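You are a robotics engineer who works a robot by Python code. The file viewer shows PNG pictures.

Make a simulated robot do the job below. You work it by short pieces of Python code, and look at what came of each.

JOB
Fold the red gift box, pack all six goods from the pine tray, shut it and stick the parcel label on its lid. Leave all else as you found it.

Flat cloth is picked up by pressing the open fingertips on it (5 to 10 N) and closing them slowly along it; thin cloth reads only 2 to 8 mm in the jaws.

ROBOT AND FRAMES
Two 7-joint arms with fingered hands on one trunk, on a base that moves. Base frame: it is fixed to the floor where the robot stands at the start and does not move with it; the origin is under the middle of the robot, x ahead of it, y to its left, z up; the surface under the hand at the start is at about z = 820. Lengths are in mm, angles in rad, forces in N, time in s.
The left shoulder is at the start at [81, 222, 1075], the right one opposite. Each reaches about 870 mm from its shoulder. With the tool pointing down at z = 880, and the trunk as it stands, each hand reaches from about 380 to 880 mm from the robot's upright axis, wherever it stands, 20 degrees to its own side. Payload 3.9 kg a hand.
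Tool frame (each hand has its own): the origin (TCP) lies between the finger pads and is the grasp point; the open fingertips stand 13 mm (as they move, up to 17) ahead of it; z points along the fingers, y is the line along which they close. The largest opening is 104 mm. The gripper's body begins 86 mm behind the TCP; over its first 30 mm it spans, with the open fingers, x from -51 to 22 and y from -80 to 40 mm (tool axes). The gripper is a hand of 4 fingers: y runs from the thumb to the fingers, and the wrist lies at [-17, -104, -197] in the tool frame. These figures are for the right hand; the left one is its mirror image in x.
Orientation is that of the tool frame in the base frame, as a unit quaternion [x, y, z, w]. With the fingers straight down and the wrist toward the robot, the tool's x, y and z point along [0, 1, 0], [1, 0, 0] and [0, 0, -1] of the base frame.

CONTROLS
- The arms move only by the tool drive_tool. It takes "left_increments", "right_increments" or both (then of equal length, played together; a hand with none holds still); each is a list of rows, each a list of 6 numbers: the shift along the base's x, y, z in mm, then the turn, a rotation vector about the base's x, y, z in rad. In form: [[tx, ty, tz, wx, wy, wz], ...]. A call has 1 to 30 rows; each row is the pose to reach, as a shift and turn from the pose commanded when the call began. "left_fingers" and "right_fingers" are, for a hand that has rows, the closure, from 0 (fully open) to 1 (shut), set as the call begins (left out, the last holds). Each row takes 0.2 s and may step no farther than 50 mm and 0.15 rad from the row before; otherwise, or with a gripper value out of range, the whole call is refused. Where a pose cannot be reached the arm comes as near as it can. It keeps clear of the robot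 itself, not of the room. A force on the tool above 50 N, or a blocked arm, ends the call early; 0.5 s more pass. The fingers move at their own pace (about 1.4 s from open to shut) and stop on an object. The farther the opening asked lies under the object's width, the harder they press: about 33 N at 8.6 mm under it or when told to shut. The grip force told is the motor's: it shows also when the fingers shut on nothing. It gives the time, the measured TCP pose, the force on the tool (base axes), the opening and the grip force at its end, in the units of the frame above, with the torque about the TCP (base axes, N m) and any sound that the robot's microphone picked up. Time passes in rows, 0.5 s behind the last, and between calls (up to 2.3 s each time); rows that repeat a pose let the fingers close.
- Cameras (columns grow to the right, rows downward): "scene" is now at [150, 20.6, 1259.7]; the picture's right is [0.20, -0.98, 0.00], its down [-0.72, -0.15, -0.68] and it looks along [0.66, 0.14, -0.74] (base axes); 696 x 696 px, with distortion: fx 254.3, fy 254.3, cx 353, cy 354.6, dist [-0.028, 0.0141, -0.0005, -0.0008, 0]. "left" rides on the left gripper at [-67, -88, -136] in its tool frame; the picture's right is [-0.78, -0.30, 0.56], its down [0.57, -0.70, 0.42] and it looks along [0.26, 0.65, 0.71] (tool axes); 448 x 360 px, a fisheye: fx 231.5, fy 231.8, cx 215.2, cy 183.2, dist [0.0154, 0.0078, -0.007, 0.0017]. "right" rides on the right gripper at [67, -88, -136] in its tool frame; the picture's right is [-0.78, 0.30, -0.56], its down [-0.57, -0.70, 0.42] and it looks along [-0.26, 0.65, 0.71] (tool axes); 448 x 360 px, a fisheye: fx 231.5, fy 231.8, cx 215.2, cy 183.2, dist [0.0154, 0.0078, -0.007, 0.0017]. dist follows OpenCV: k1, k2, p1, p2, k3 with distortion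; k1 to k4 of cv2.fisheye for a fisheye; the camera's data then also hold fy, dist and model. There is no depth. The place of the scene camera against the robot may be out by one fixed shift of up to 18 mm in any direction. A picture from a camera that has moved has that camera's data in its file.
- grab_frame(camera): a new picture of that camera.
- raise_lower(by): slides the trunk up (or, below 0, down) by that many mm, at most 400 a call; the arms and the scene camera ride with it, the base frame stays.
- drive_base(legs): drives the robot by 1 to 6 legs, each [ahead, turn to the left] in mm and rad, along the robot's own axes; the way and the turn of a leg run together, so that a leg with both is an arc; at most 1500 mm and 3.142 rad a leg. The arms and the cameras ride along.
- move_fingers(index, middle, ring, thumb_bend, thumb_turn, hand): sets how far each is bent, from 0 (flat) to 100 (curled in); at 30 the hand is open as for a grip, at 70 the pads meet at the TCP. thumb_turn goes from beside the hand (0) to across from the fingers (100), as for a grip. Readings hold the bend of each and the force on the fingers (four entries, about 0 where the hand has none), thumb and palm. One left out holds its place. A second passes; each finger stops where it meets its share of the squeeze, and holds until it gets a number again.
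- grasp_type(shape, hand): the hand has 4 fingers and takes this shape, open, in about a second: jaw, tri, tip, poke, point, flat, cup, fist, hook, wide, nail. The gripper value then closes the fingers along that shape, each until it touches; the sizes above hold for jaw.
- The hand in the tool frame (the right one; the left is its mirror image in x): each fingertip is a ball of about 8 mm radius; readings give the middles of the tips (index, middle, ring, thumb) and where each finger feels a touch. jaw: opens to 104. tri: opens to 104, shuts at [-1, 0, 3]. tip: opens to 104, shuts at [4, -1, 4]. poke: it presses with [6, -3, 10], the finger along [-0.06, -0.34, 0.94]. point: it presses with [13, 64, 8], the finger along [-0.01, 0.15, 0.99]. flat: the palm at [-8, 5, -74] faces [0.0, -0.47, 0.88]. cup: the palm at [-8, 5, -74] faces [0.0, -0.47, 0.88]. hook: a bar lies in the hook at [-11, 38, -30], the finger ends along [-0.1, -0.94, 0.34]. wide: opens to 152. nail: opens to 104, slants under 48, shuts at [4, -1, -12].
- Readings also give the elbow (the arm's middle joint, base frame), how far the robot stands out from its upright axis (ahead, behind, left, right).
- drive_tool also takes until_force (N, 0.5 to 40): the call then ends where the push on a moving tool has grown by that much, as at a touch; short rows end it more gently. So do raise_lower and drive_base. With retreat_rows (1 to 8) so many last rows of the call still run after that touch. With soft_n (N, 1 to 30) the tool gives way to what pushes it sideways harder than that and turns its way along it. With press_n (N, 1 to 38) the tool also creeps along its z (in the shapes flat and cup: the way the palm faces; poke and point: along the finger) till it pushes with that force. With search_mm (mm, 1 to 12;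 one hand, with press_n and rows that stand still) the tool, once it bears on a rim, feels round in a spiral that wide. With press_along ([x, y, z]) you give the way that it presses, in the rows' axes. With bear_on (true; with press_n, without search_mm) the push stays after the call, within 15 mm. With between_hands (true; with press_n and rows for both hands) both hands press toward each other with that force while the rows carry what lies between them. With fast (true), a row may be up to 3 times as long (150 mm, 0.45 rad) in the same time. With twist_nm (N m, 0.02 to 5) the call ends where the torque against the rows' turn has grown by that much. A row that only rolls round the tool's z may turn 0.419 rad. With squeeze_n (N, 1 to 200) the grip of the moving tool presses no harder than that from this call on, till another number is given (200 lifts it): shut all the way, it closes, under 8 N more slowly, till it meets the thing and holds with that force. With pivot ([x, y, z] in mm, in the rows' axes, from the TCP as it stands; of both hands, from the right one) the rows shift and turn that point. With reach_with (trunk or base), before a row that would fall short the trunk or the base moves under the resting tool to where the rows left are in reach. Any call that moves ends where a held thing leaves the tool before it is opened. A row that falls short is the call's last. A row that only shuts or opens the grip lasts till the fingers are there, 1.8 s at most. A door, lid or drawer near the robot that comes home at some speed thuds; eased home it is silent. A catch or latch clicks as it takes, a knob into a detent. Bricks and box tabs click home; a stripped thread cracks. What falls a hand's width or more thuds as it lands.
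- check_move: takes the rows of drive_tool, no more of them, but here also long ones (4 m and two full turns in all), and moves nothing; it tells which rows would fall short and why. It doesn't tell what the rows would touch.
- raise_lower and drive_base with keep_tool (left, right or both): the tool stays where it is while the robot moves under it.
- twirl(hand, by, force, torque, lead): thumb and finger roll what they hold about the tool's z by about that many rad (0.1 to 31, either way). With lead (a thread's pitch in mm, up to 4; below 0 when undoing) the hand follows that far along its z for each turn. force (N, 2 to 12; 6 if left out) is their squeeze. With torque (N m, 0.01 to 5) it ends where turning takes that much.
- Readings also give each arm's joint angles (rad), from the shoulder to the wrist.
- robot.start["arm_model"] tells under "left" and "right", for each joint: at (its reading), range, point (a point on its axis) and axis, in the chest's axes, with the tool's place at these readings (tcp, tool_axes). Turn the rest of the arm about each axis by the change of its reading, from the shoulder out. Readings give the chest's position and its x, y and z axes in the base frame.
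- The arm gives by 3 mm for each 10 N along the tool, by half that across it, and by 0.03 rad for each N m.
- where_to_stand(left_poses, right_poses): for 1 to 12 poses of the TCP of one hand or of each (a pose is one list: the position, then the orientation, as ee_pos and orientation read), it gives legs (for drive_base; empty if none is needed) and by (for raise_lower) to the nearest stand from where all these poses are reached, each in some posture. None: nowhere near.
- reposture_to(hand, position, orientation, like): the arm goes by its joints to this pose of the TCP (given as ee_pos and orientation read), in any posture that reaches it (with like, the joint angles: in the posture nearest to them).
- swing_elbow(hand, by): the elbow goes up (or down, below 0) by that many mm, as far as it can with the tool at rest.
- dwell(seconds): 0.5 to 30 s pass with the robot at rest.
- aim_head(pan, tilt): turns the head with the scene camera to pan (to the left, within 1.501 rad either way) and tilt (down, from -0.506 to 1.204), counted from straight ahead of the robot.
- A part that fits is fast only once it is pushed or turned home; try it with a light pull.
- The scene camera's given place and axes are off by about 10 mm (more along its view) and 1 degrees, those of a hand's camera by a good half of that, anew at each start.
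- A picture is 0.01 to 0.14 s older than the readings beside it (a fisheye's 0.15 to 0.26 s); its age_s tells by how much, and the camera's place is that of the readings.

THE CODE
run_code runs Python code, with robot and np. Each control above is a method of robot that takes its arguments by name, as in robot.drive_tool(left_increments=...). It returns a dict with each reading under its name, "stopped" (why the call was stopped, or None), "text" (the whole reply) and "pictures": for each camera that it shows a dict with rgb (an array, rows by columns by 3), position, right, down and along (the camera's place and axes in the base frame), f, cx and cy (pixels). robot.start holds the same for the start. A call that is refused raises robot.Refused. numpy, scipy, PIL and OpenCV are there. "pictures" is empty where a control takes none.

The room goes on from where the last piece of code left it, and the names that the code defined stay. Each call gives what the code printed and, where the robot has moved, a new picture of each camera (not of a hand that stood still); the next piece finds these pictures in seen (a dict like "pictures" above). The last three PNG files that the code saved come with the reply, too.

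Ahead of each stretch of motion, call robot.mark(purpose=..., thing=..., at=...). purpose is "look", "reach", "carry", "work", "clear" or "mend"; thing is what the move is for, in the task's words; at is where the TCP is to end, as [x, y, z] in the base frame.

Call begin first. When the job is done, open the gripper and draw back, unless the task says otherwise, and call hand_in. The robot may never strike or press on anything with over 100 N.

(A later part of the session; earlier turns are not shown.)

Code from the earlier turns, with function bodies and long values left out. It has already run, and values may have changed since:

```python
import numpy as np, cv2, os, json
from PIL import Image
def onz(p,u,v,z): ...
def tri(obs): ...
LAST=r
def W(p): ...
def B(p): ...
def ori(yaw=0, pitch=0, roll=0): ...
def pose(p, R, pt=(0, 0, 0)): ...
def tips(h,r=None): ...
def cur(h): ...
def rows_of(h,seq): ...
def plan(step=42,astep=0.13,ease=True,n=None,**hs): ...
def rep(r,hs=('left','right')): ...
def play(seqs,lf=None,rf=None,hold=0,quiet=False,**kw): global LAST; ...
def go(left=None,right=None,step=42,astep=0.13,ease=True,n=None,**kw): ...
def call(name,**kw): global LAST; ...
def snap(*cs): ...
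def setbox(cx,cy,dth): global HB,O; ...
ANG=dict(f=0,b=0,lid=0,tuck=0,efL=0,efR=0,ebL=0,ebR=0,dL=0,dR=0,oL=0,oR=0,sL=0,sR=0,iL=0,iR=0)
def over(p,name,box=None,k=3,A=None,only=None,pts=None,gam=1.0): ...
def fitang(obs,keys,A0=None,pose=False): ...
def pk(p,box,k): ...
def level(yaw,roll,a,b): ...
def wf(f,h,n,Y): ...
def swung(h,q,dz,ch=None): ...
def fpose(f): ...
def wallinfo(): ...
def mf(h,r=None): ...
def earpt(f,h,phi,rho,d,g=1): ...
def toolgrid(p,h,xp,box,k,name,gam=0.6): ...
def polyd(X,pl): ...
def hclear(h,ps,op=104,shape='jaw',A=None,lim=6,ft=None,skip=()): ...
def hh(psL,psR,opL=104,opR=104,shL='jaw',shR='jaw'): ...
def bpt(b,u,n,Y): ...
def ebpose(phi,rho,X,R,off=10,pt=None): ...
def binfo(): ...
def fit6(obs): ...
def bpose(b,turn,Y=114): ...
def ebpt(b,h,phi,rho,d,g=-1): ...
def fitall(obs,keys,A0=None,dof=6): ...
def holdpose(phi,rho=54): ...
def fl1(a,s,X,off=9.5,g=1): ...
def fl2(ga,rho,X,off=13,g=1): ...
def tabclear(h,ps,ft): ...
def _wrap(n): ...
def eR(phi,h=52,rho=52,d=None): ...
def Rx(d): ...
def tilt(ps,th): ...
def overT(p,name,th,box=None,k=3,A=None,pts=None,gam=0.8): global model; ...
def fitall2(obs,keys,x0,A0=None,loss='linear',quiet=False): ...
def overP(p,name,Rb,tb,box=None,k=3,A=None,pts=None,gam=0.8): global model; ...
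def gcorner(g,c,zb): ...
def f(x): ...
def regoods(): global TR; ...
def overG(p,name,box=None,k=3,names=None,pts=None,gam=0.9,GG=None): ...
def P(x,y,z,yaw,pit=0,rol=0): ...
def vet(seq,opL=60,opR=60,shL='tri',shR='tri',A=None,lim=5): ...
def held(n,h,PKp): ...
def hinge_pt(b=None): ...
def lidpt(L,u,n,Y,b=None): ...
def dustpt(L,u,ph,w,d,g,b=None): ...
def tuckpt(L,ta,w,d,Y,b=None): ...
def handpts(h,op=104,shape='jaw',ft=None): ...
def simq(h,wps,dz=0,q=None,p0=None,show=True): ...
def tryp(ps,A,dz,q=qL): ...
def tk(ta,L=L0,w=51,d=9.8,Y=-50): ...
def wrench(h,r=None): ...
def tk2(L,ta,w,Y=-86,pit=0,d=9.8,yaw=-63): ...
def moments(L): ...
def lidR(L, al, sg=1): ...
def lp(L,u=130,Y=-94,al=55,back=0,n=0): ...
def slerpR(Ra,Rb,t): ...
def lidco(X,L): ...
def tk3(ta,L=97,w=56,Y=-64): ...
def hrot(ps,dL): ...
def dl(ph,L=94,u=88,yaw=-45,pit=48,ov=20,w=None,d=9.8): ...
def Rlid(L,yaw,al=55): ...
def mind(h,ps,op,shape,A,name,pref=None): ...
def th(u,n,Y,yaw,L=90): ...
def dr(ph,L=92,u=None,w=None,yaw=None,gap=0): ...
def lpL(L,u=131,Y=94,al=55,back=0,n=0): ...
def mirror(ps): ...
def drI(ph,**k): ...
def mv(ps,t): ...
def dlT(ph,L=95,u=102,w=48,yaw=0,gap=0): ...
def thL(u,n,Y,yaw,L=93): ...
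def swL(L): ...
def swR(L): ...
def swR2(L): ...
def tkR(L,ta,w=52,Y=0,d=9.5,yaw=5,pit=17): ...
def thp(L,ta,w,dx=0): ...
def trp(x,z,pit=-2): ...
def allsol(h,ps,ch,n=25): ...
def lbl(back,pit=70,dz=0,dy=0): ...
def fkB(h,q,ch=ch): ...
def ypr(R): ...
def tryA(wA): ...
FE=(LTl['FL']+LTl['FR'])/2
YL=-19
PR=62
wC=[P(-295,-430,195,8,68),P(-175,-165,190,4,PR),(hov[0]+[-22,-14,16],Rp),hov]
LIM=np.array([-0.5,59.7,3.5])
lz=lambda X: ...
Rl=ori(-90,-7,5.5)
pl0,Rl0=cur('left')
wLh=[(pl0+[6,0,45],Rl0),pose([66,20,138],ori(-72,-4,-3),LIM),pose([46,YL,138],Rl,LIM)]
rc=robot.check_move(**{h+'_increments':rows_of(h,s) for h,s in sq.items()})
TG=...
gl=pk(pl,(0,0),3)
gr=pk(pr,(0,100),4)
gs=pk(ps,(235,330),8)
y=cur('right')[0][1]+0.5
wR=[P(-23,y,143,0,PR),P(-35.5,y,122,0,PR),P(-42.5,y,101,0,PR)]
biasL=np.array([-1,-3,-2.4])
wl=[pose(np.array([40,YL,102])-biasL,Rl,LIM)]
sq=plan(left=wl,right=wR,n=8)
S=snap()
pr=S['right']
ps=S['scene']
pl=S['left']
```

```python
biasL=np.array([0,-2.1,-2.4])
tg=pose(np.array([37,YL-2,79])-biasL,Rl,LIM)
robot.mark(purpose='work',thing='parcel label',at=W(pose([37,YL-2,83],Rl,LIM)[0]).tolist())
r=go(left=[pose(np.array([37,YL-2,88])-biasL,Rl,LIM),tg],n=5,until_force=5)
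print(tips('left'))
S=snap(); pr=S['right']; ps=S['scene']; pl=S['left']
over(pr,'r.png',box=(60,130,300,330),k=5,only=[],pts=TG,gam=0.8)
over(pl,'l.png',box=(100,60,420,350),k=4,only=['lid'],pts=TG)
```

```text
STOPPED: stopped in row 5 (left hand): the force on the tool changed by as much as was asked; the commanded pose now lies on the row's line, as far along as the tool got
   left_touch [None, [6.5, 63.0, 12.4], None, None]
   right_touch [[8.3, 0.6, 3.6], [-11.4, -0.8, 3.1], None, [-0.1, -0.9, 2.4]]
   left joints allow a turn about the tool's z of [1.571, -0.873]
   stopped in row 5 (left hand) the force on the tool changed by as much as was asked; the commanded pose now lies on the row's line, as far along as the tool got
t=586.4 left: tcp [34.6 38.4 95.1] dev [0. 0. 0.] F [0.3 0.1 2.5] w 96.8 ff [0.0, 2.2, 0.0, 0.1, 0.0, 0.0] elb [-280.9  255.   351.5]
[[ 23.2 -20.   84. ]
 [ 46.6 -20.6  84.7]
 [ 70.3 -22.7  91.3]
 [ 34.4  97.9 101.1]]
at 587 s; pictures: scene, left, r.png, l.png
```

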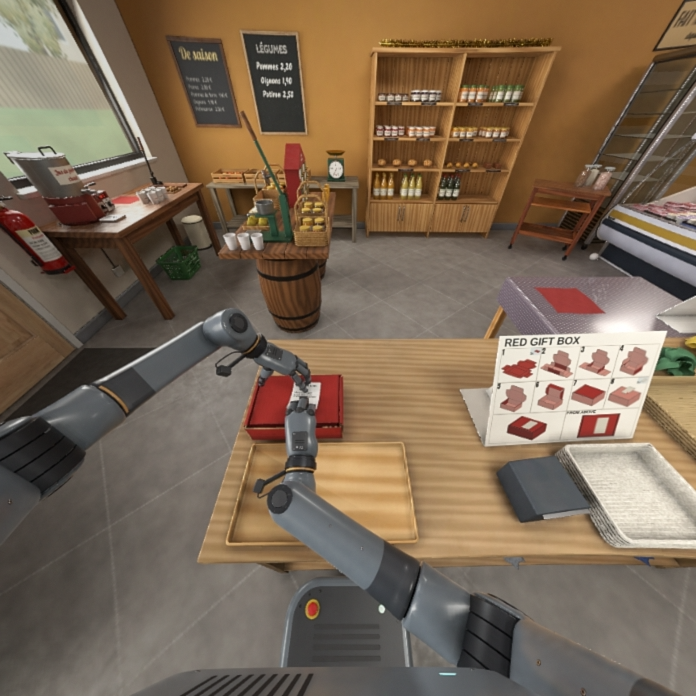

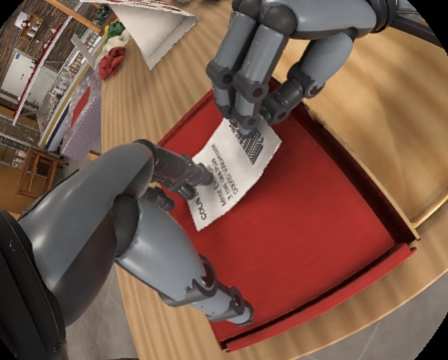

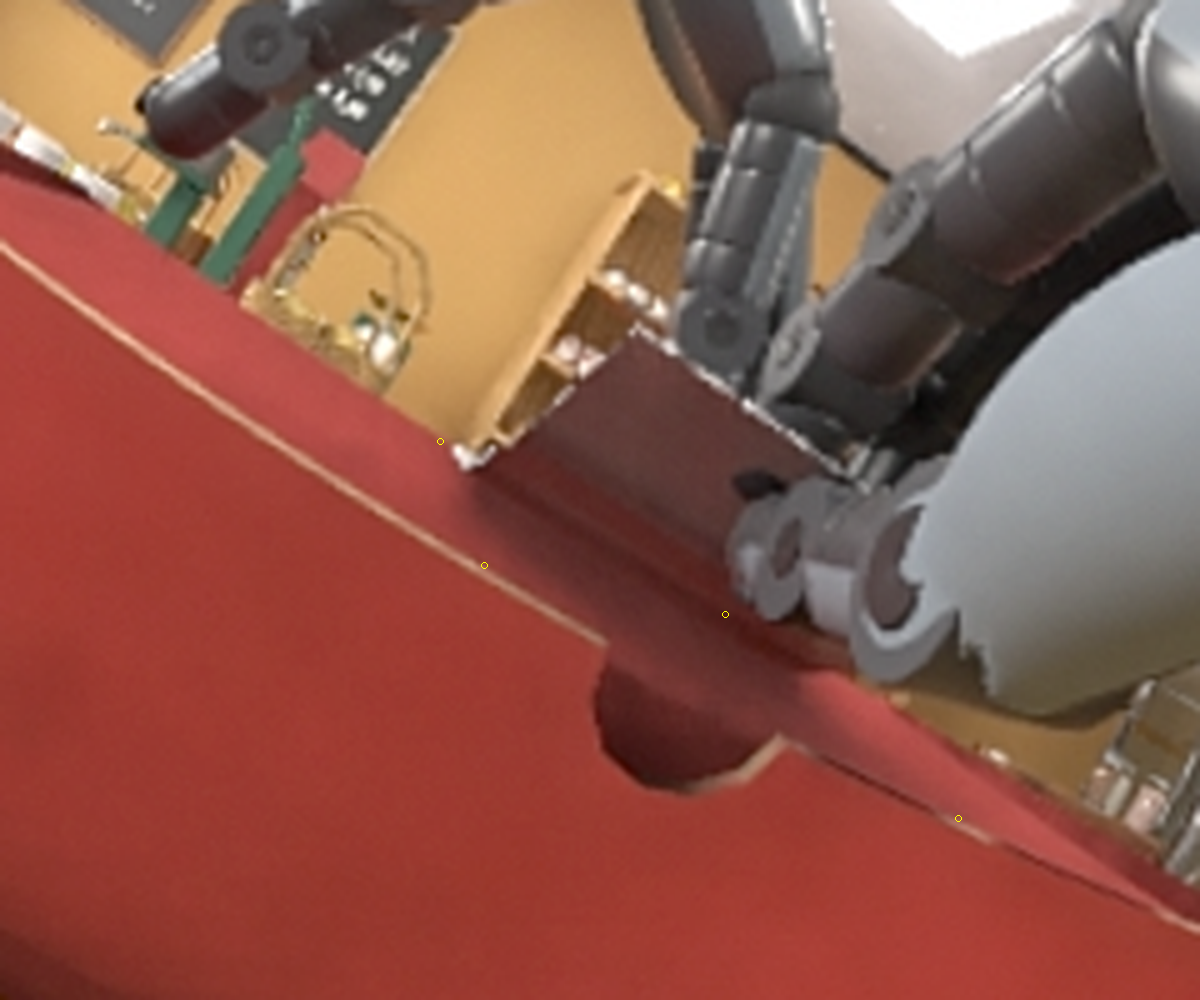

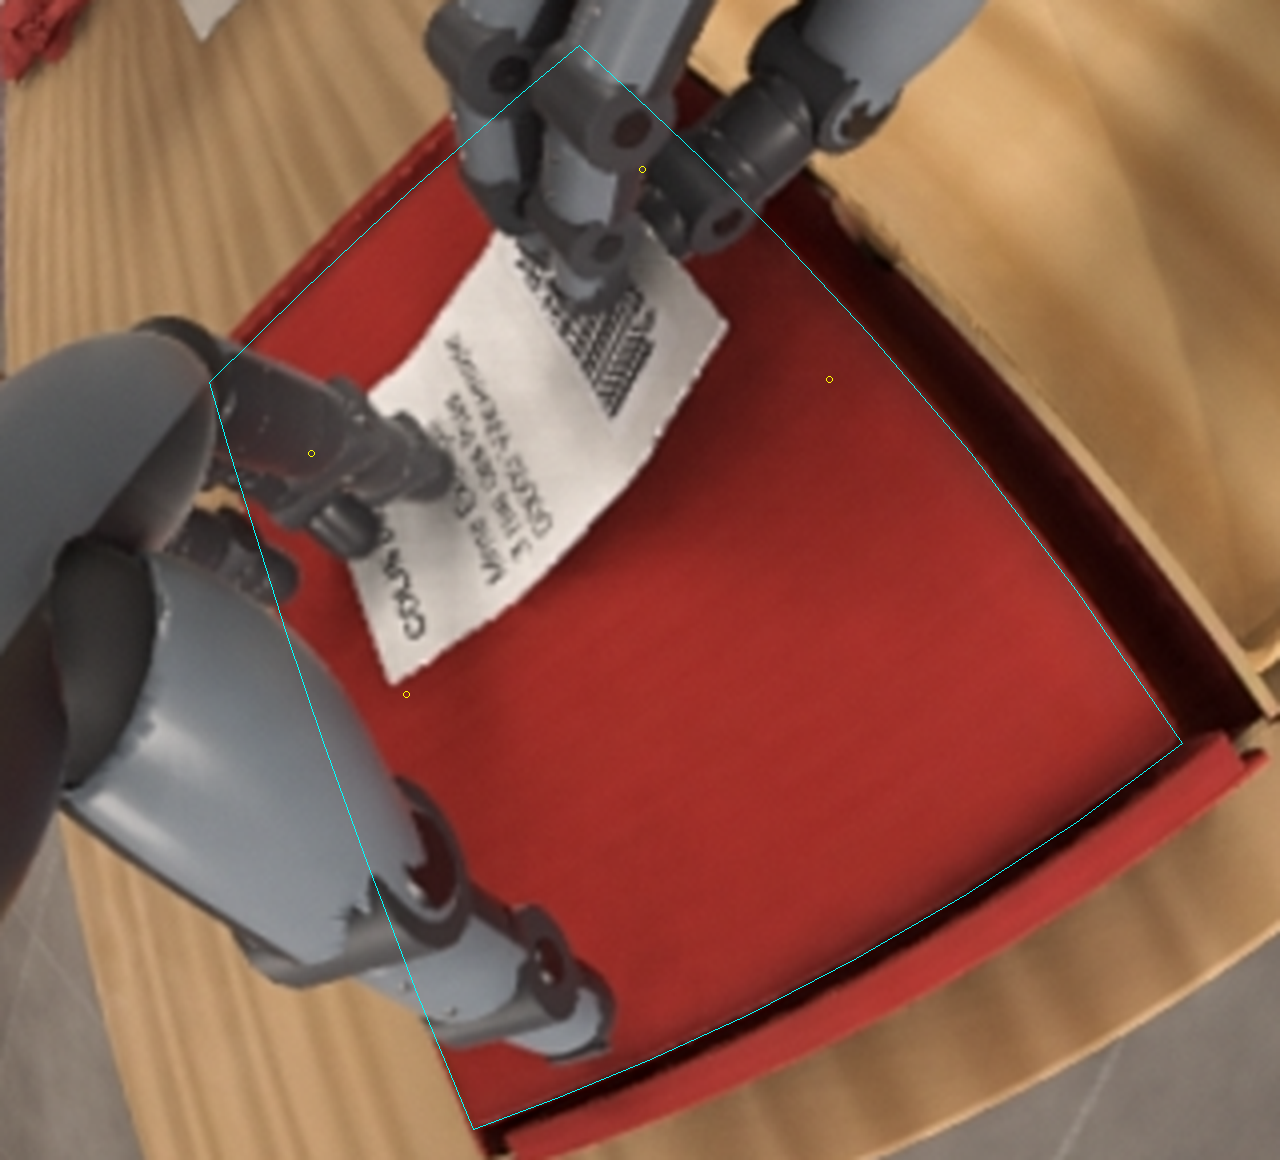

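```python
pl0,Rl0=cur('left'); p0,R0_=cur('right')
robot.mark(purpose='clear',thing='parcel label',at=W(p0+[-60,0,16]).tolist())
rows=[(0,0,1.5),(0,0,4.5),(-4,0,6.5),(-13,0,8),(-26,0,9.5),(-42,0,12),(-55,0,15),(-60,0,16)]
sq={'right':[(p0+np.array(d,float),R0_) for d in rows],'left':[(pl0+[0,0,-1.5],Rl0)]*len(rows)}
r=play(sq,rf=0.86)
print(tips('left'),tips('right'))
S=snap(); pr=S['right']; ps=S['scene']; pl=S['left']
over(pr,'r.png',box=(60,130,300,330),k=5,only=[],pts=TG,gam=0.8)
over(ps,'s.png',box=(235,330,385,470),k=8,only=['lid'],pts=TG)
over(pl,'l.png',box=(100,60,420,350),k=4,only=['lid'],pts=TG)
```

```text
left_touch [None, [7.4, 62.8, 11.5], None, None]
   right_touch [None, None, None, [-0.2, -9.5, 1.8]]
   left joints allow a turn about the tool's z of [1.396, -0.873]
   right joints allow a turn about the tool's z of [0.349, -1.396]
t=589.7 right: tcp [-101.3  -22.1  118.1] dev [ 1.2 -2.2  1.1] F [0.1 0.  0.2] w 15.2 ff [0.0, 0.0, 0.0, 0.0, 0.9, 0.1] elb [-500.6 -335.4  197.8]
t=589.7 left: tcp [34.4 37.9 94.6] dev [-0.3 -0.5  1. ] F [-1.  -0.6  3.3] w 96.9 ff [0.0, 3.2, 0.0, 0.0, 0.1, 0.1] elb [-277.1  252.2  351.1]
[[ 22.9 -20.5  83.7]
 [ 46.3 -21.2  84.4]
 [ 70.  -23.2  91.1]
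 [ 34.2  97.4 100.4]] [[ -91.   -14.4  129.5]
 [ -90.5  -32.7  129.2]
 [-152.6  -51.6  136.8]
 [-106.9  -23.2  102.3]]
at 591 s; pictures: scene, right, r.png, s.png, l.png
```

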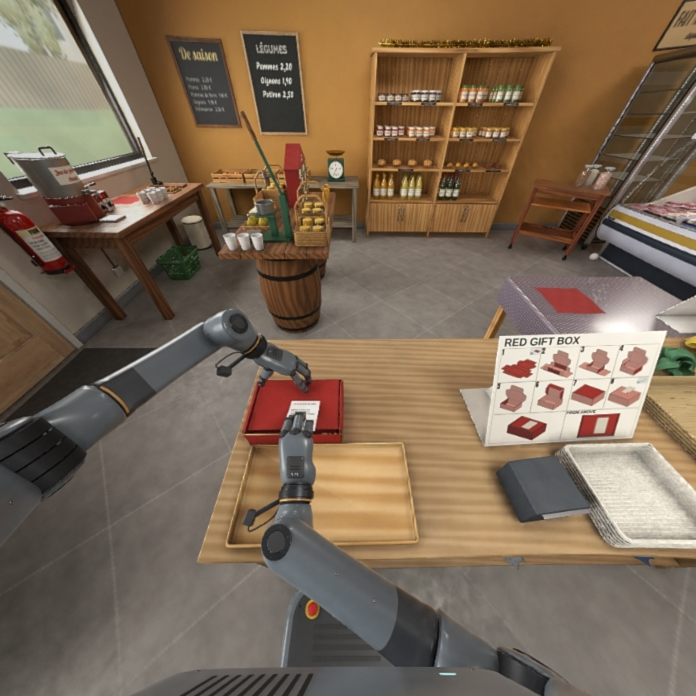

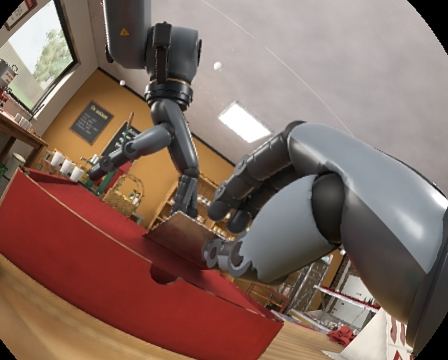

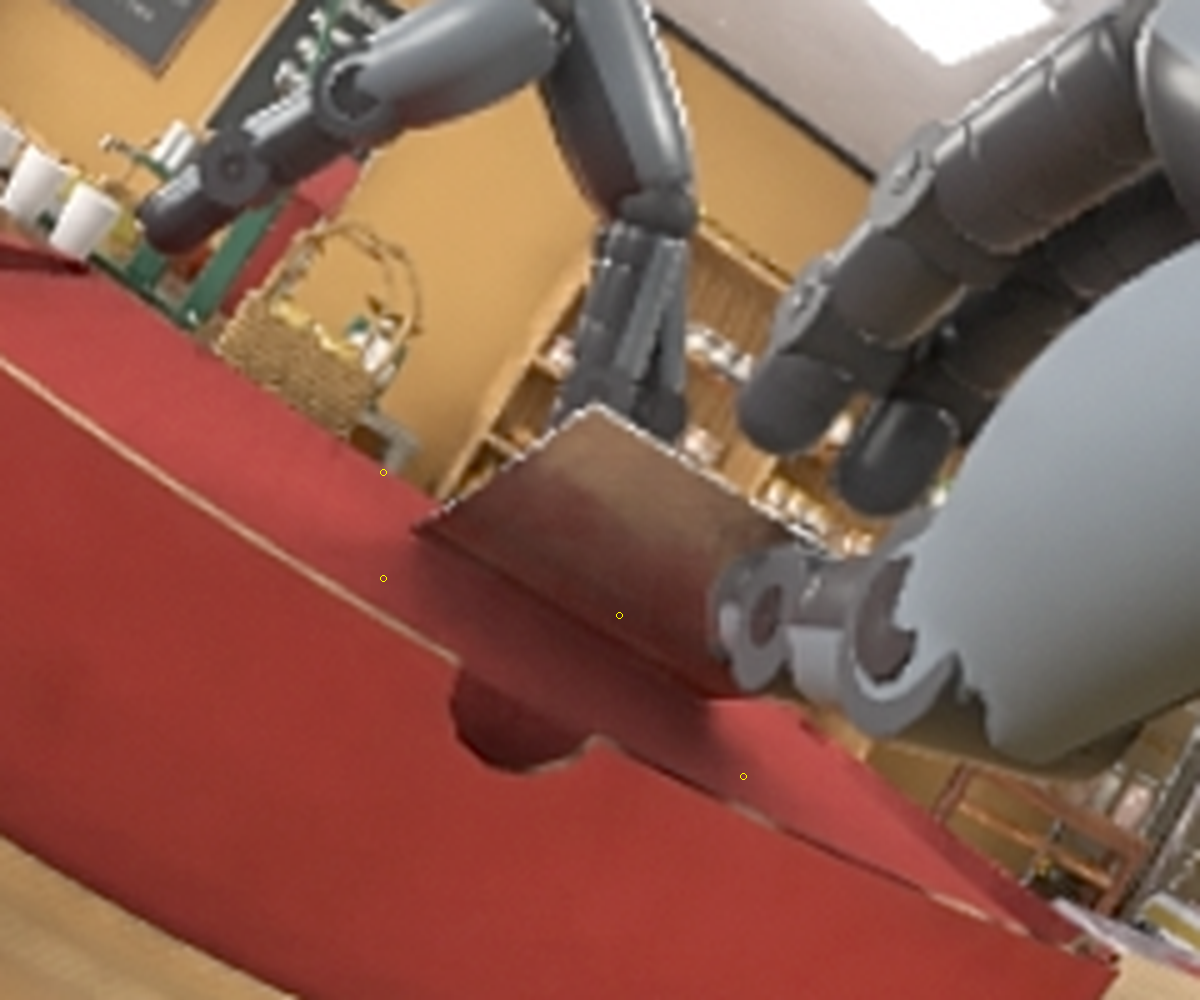

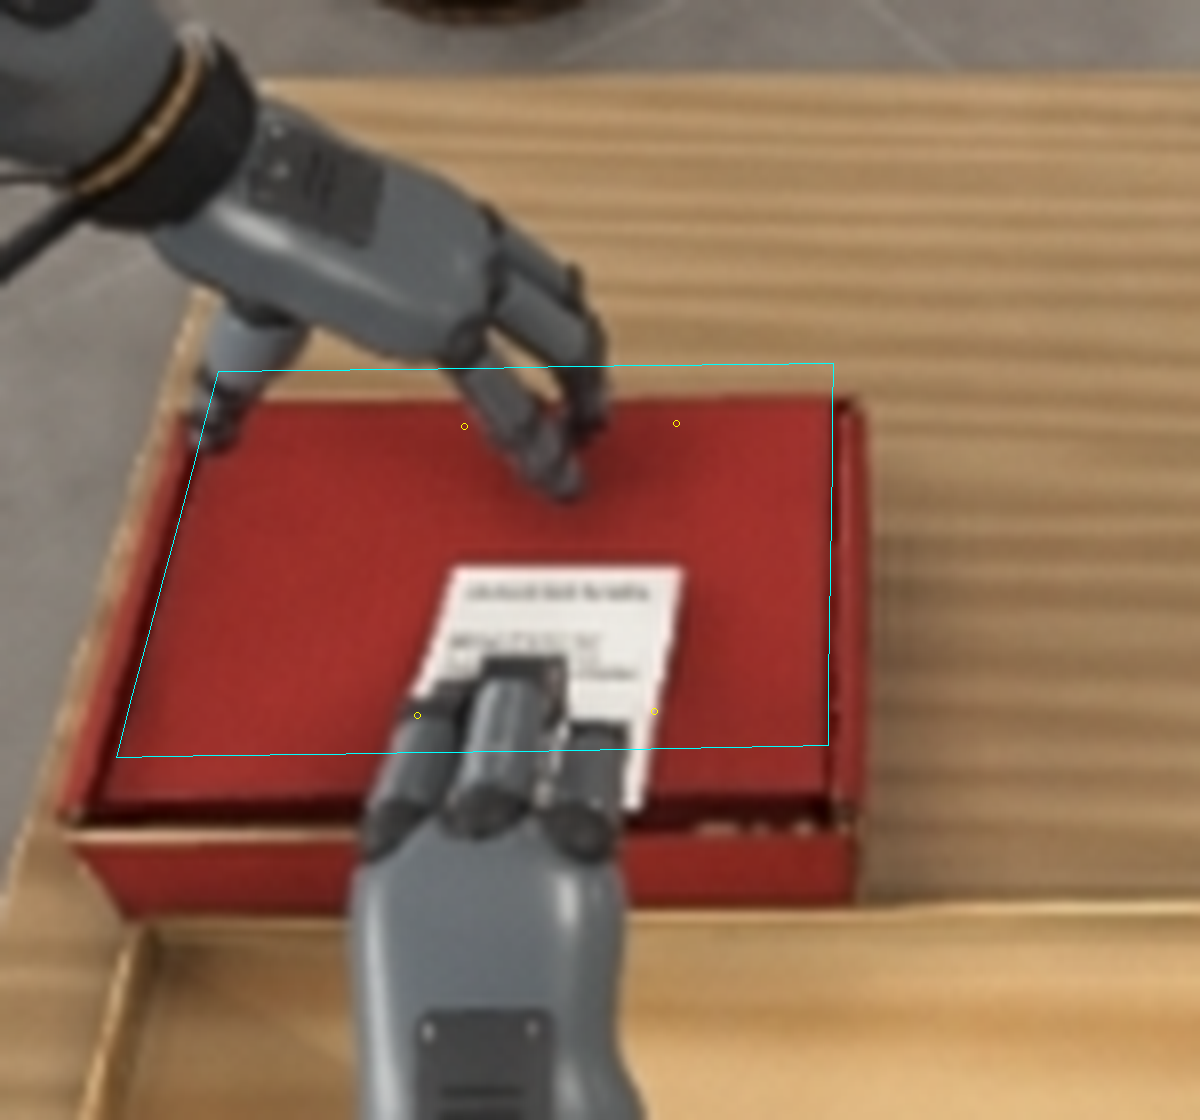

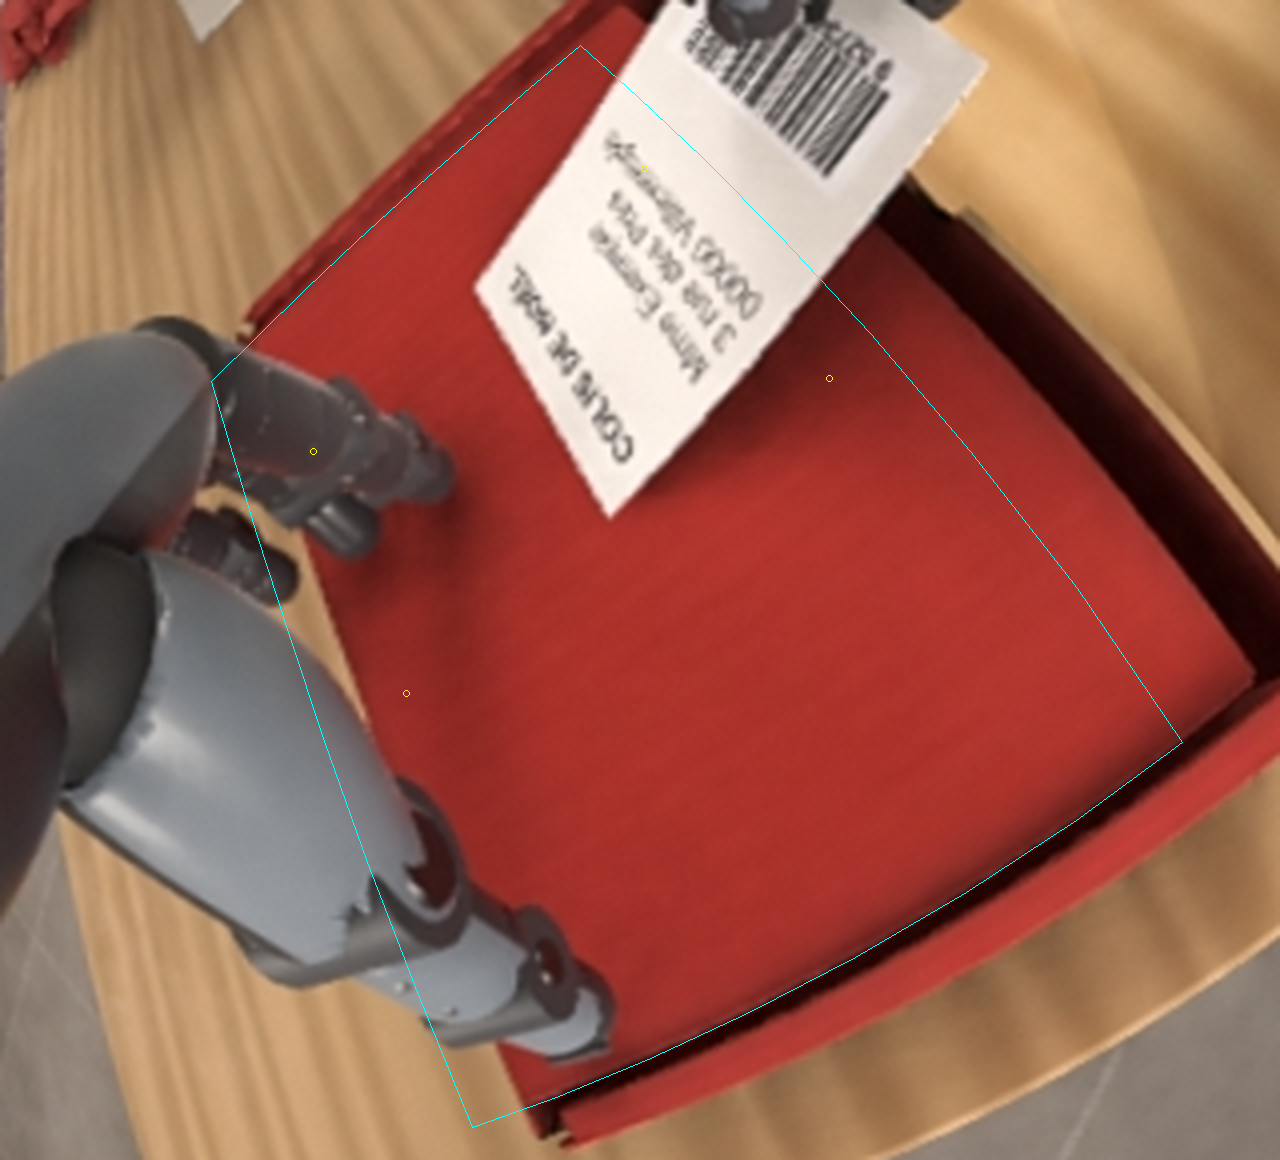

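```python
S=snap(); pr=S['right']; ps=S['scene']; pl=S['left']
gl=pk(pl,(100,60),4); gs=pk(ps,(235,330),8); gr=pk(pr,(60,130),5)
obs=[gl(1253,675)+('lid',2),gl(622,8)+('lid',1),gl(545,1108)+('lid',3),gl(258,328)+('lid',0),
     gs(105,797)+('lid',2),gs(825,793)+('lid',1),gs(836,398)+('lid',0),gs(125,918)+('f',6),gs(855,908)+('f',0)]
xfit=fitall(obs,['lid'],dof=3)
for n,o in (('FL',[gl(610,518),gs(455,567),gr(413,528)]),('FR',[gl(474,290),gs(684,568)]),('NL',[gl(988,65),gr(597,405)])):
    X,res=tri(o); print(n,B(X),res)
print('NR',B(onz(*gs(642,808),820+114)))
r=LAST; print(r['right_fingertips'],r['left_fingertips'],r['left_bend'])
Image.fromarray(ps['rgb'][410:570,200:440]).resize((1440,960),Image.LANCZOS).save('s.png')
Image.fromarray(pr['rgb'][195:305,130:270]).resize((1400,1100),Image.LANCZOS).save('r.png')
```

```text
pose [-17.   -0.4  -0. ] {'lid': 93.4} 
res [[1.2, 0.5], [0.5, -0.4], [-2.1, -0.7], [-3.2, 4.4], [-0.2, 1.1], [0.4, 0.1], [-0.3, 0.1], [0.9, 1.1], [0.5, 0.7]]
FL [-6.6 13.5 75.4] [array([-1.1, -0.4]), array([0.2, 0.3]), array([-0.9, -0.6])]
FR [ -6.9 -63.3  73.9] [array([-0.4,  0.1]), array([-0. ,  0.1])]
NL [-114.    15.1  113.4] [array([-0.2, -0.4]), array([-0.5,  0.1])]
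NR [-116.3  -61.5  114. ]
[[7.6, 14.9, 3.8], [-10.7, 14.9, 4.4], [-29.4, -7.5, -54.1], [-1.1, -16.6, 2.5]] [[-12.2, 59.2, 3.0], [11.2, 59.9, 4.6], [35.4, 61.3, 0.1], [0.1, -59.8, 1.0]] [30.0, 30.0, 30.0, 36.0, 98.0]
at 593 s; pictures: s.png, r.png
```

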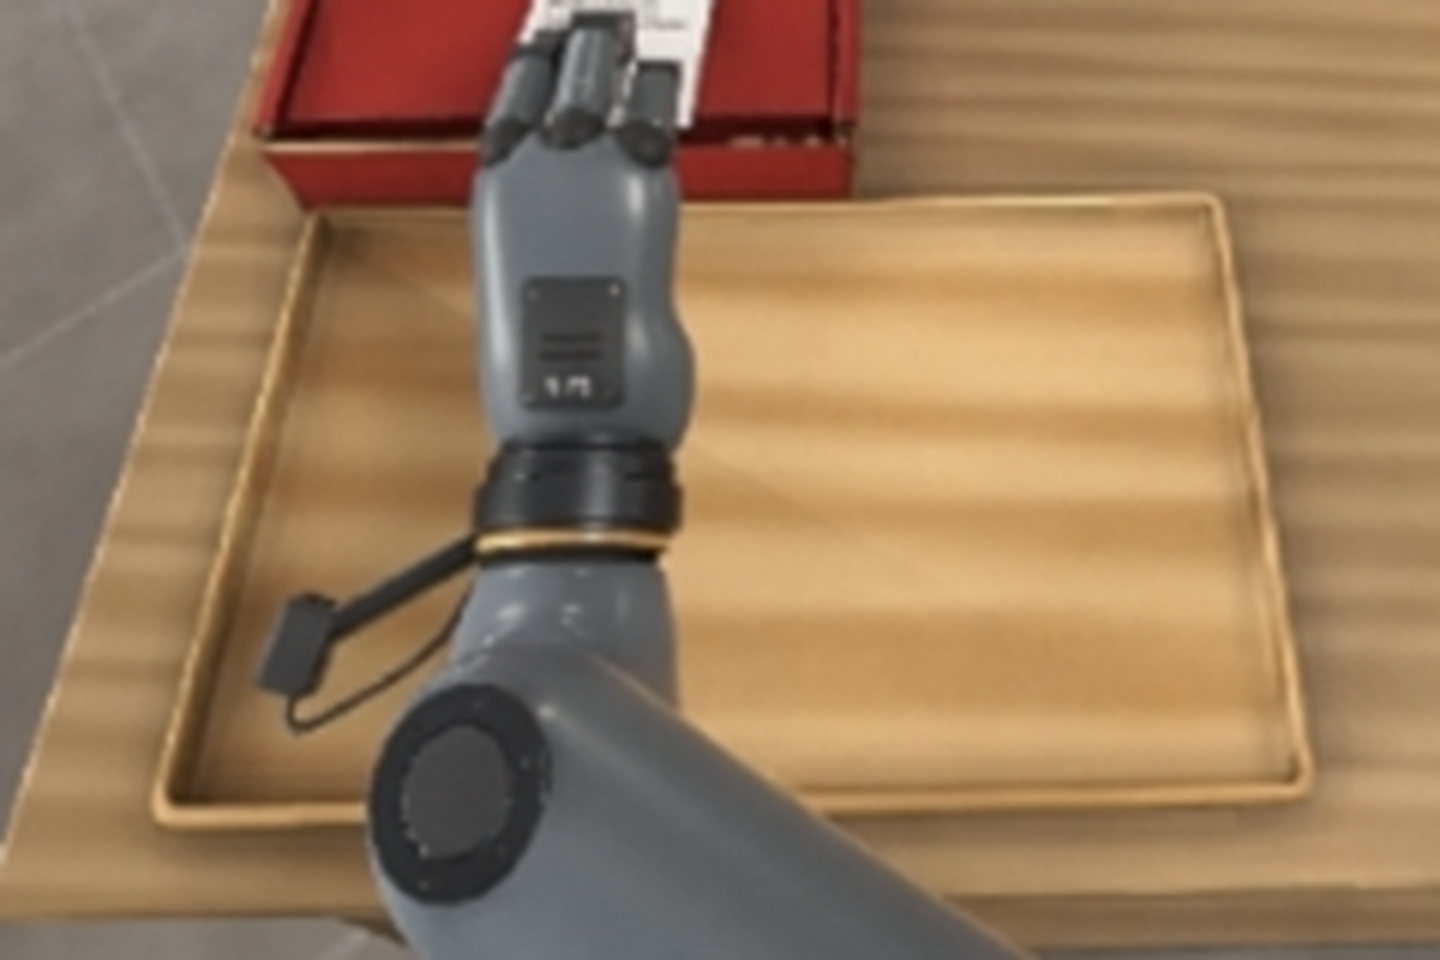

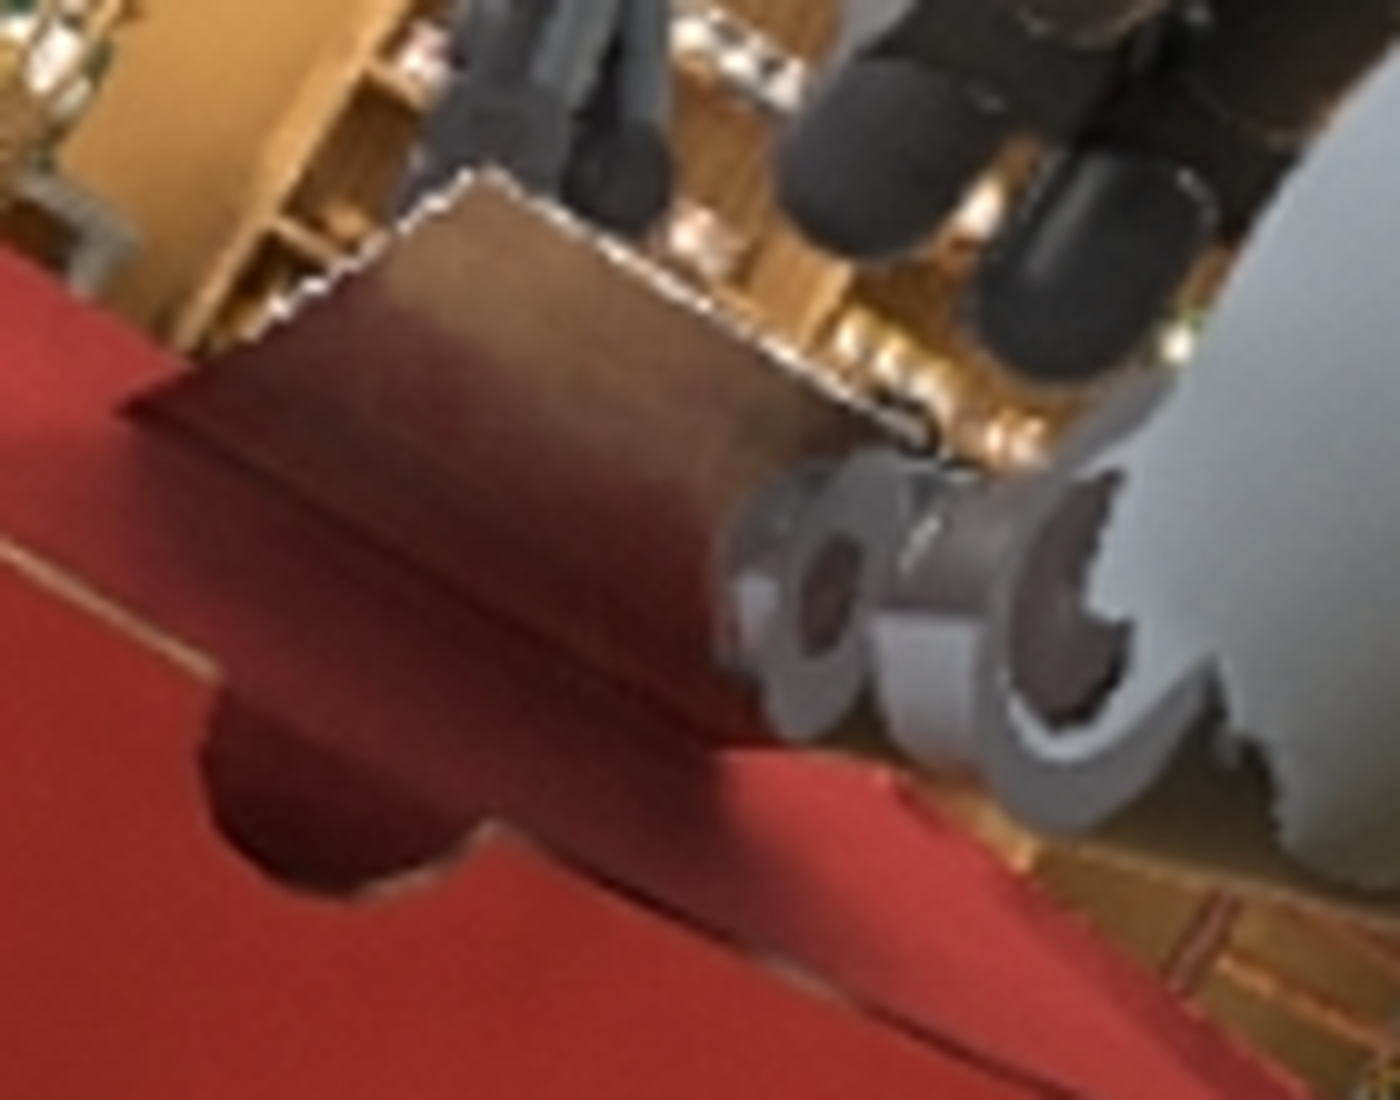

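```python
ANG.update(lid=93.4); setbox(-17,-0.4,0); regoods()
pl0,Rl0=cur('left'); p0,R0_=cur('right'); print(p0,pl0)
Rl=ori(-90,-7,7.5)
robot.mark(purpose='mend',thing='parcel label',at=W(np.array([-42,YL,102.])).tolist())
wl=[(pl0+[0,0,18],Rl0),pose([50,YL,136],Rl,LIM)]
sq=plan(left=wl,n=5); sq['right']=[(p0,R0_)]*5
r=play(sq,rf=1.0,hold=5,squeeze_n=10)
print(r['right_gripper_force'])
if r['right_finger forces'][4]<3:
    r=call('dwell',seconds=1.0); rep(r,['right'])
S=snap(); pr=S['right']; ps=S['scene']; pl=S['left']
over(pr,'r.png',box=(60,130,300,330),k=5,only=[],pts=TG,gam=0.8)
over(pl,'l.png',box=(100,0,420,350),k=3,only=['lid'],pts=TG)
```

```text
box now [-93.3 170.3   0. ] 4.046449603882898
[-85.5 -19.5 117. ] [51.6 38.8 93.6]
   left_mean force [0.11, 0.07, -0.01]
   right_mean force [0.21, 0.08, -0.23]
   right_touch [[6.7, -3.4, 3.1], [-13.1, -3.4, 1.5], None, [0.2, -4.0, 2.3]]
   left joints allow a turn about the tool's z of [5.236, -0.873]
   right joints allow a turn about the tool's z of [0.349, -1.396]
t=595.7 left: tcp [ 47.5  40.5 144.3] dev [-1.6  0.7 -2.4] F [-0.3 -0.7  0.4] w 96.9 ff [0.0, 0.1, 0.0, 0.1, 0.0, 0.0] elb [-266.3  273.8  373.7]
t=595.7 right: tcp [-85.8 -21.6 117.2] dev [-0.3 -2.1  0.2] F [ 0.1  1.  -0.2] w 1.0 ff [4.6, 2.7, 0.0, 0.1, 6.6, 0.0] elb [-483.6 -335.   197.8]
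10.5
at 597 s; pictures: scene, right, left, r.png, l.png
```

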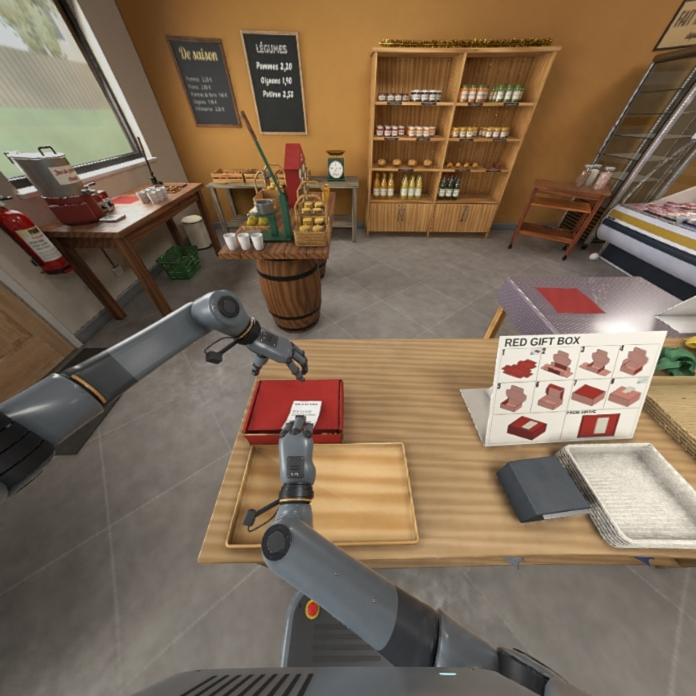

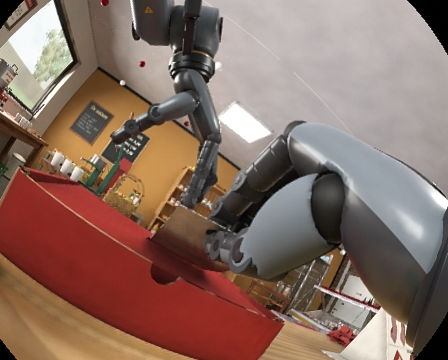

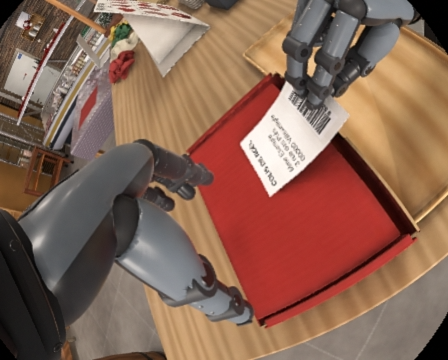

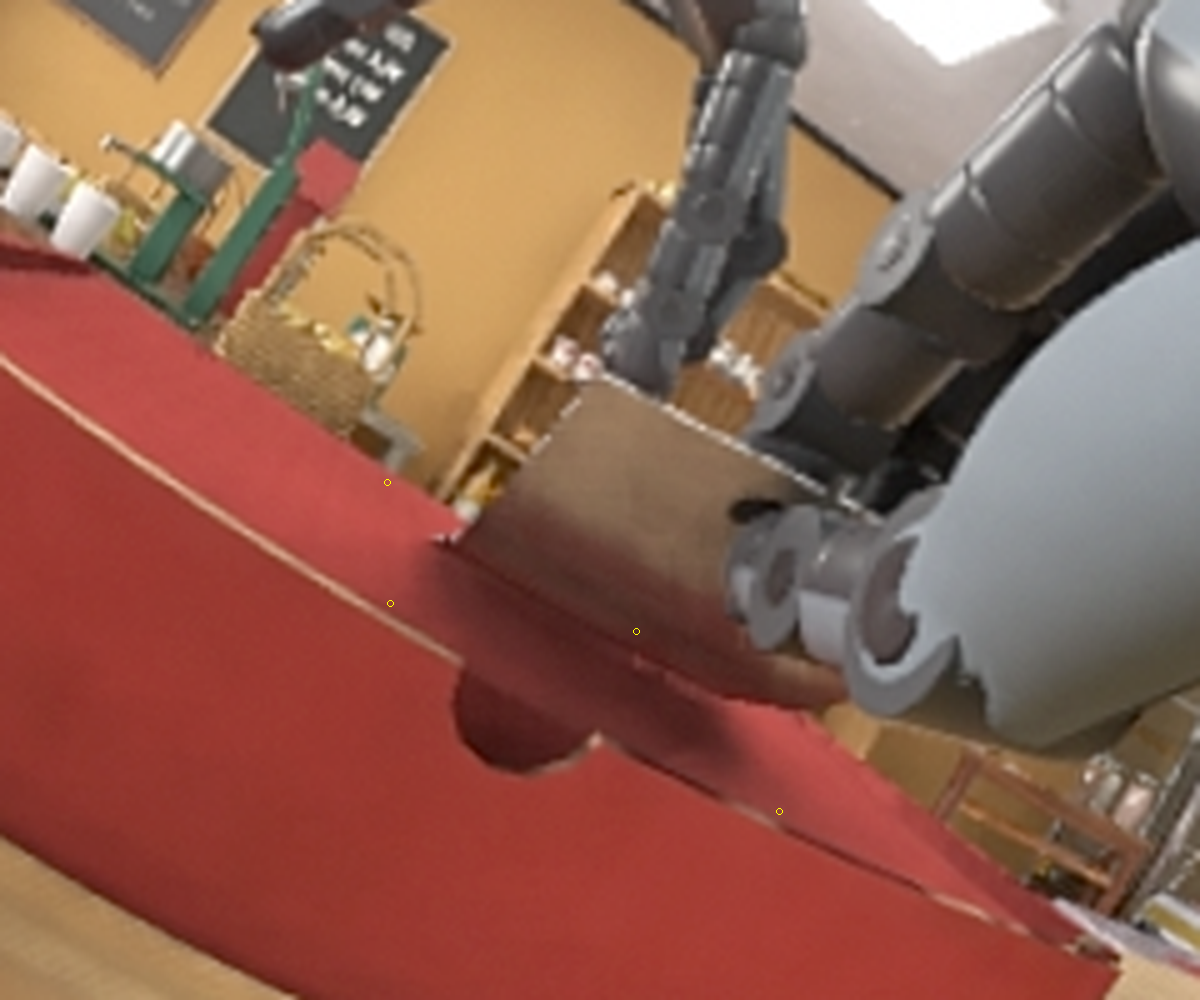

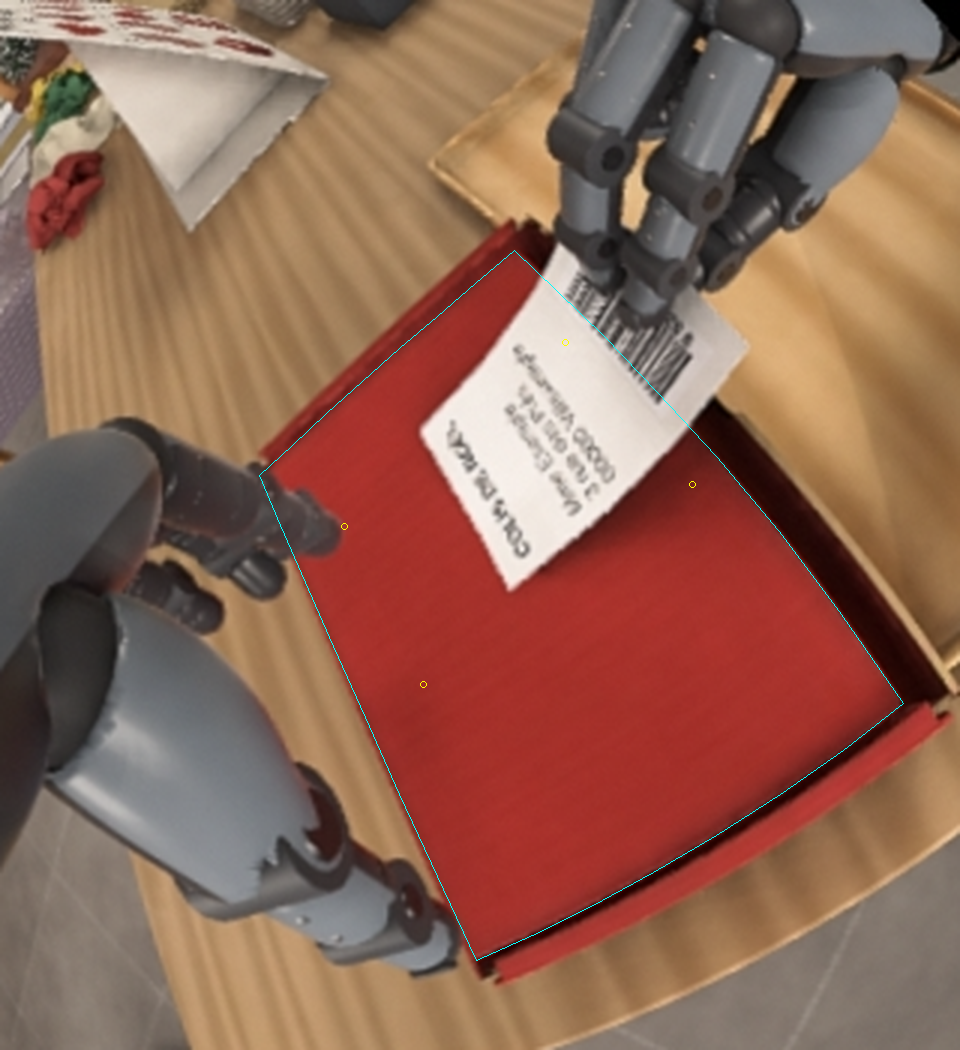

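```python
y=-18
wR=[P(-78,y-1,133,0,PR),P(-66,y,152,1,PR),P(-45,y,161,2,PR),P(-26,y,159,2,PR)]
r=go(right=wR,n=8)
S=snap(); pr=S['right']; ps=S['scene']; pl=S['left']
over(pr,'r.png',box=(60,130,300,330),k=5,only=[],pts=TG,gam=0.8)
over(ps,'s.png',box=(235,330,385,470),k=8,only=['lid'],pts=TG)
over(pl,'l.png',box=(100,40,420,350),k=4,only=['lid'],pts=TG)
```

```text
right_touch [[5.8, -3.3, 3.2], [-11.9, -3.6, 1.9], None, [0.9, -4.0, 3.2]]
   right joints allow a turn about the tool's z of [0.175, -1.222]
t=600.5 right: tcp [-23.8 -19.2 157.8] dev [ 2.2 -1.2 -1.2] F [-1.1  0.7 -0.7] w 0.0 ff [5.1, 2.2, 0.0, 0.0, 6.6, 0.0] elb [-453.2 -327.1  199.3]
at 601 s; pictures: scene, right, r.png, s.png, l.png
```

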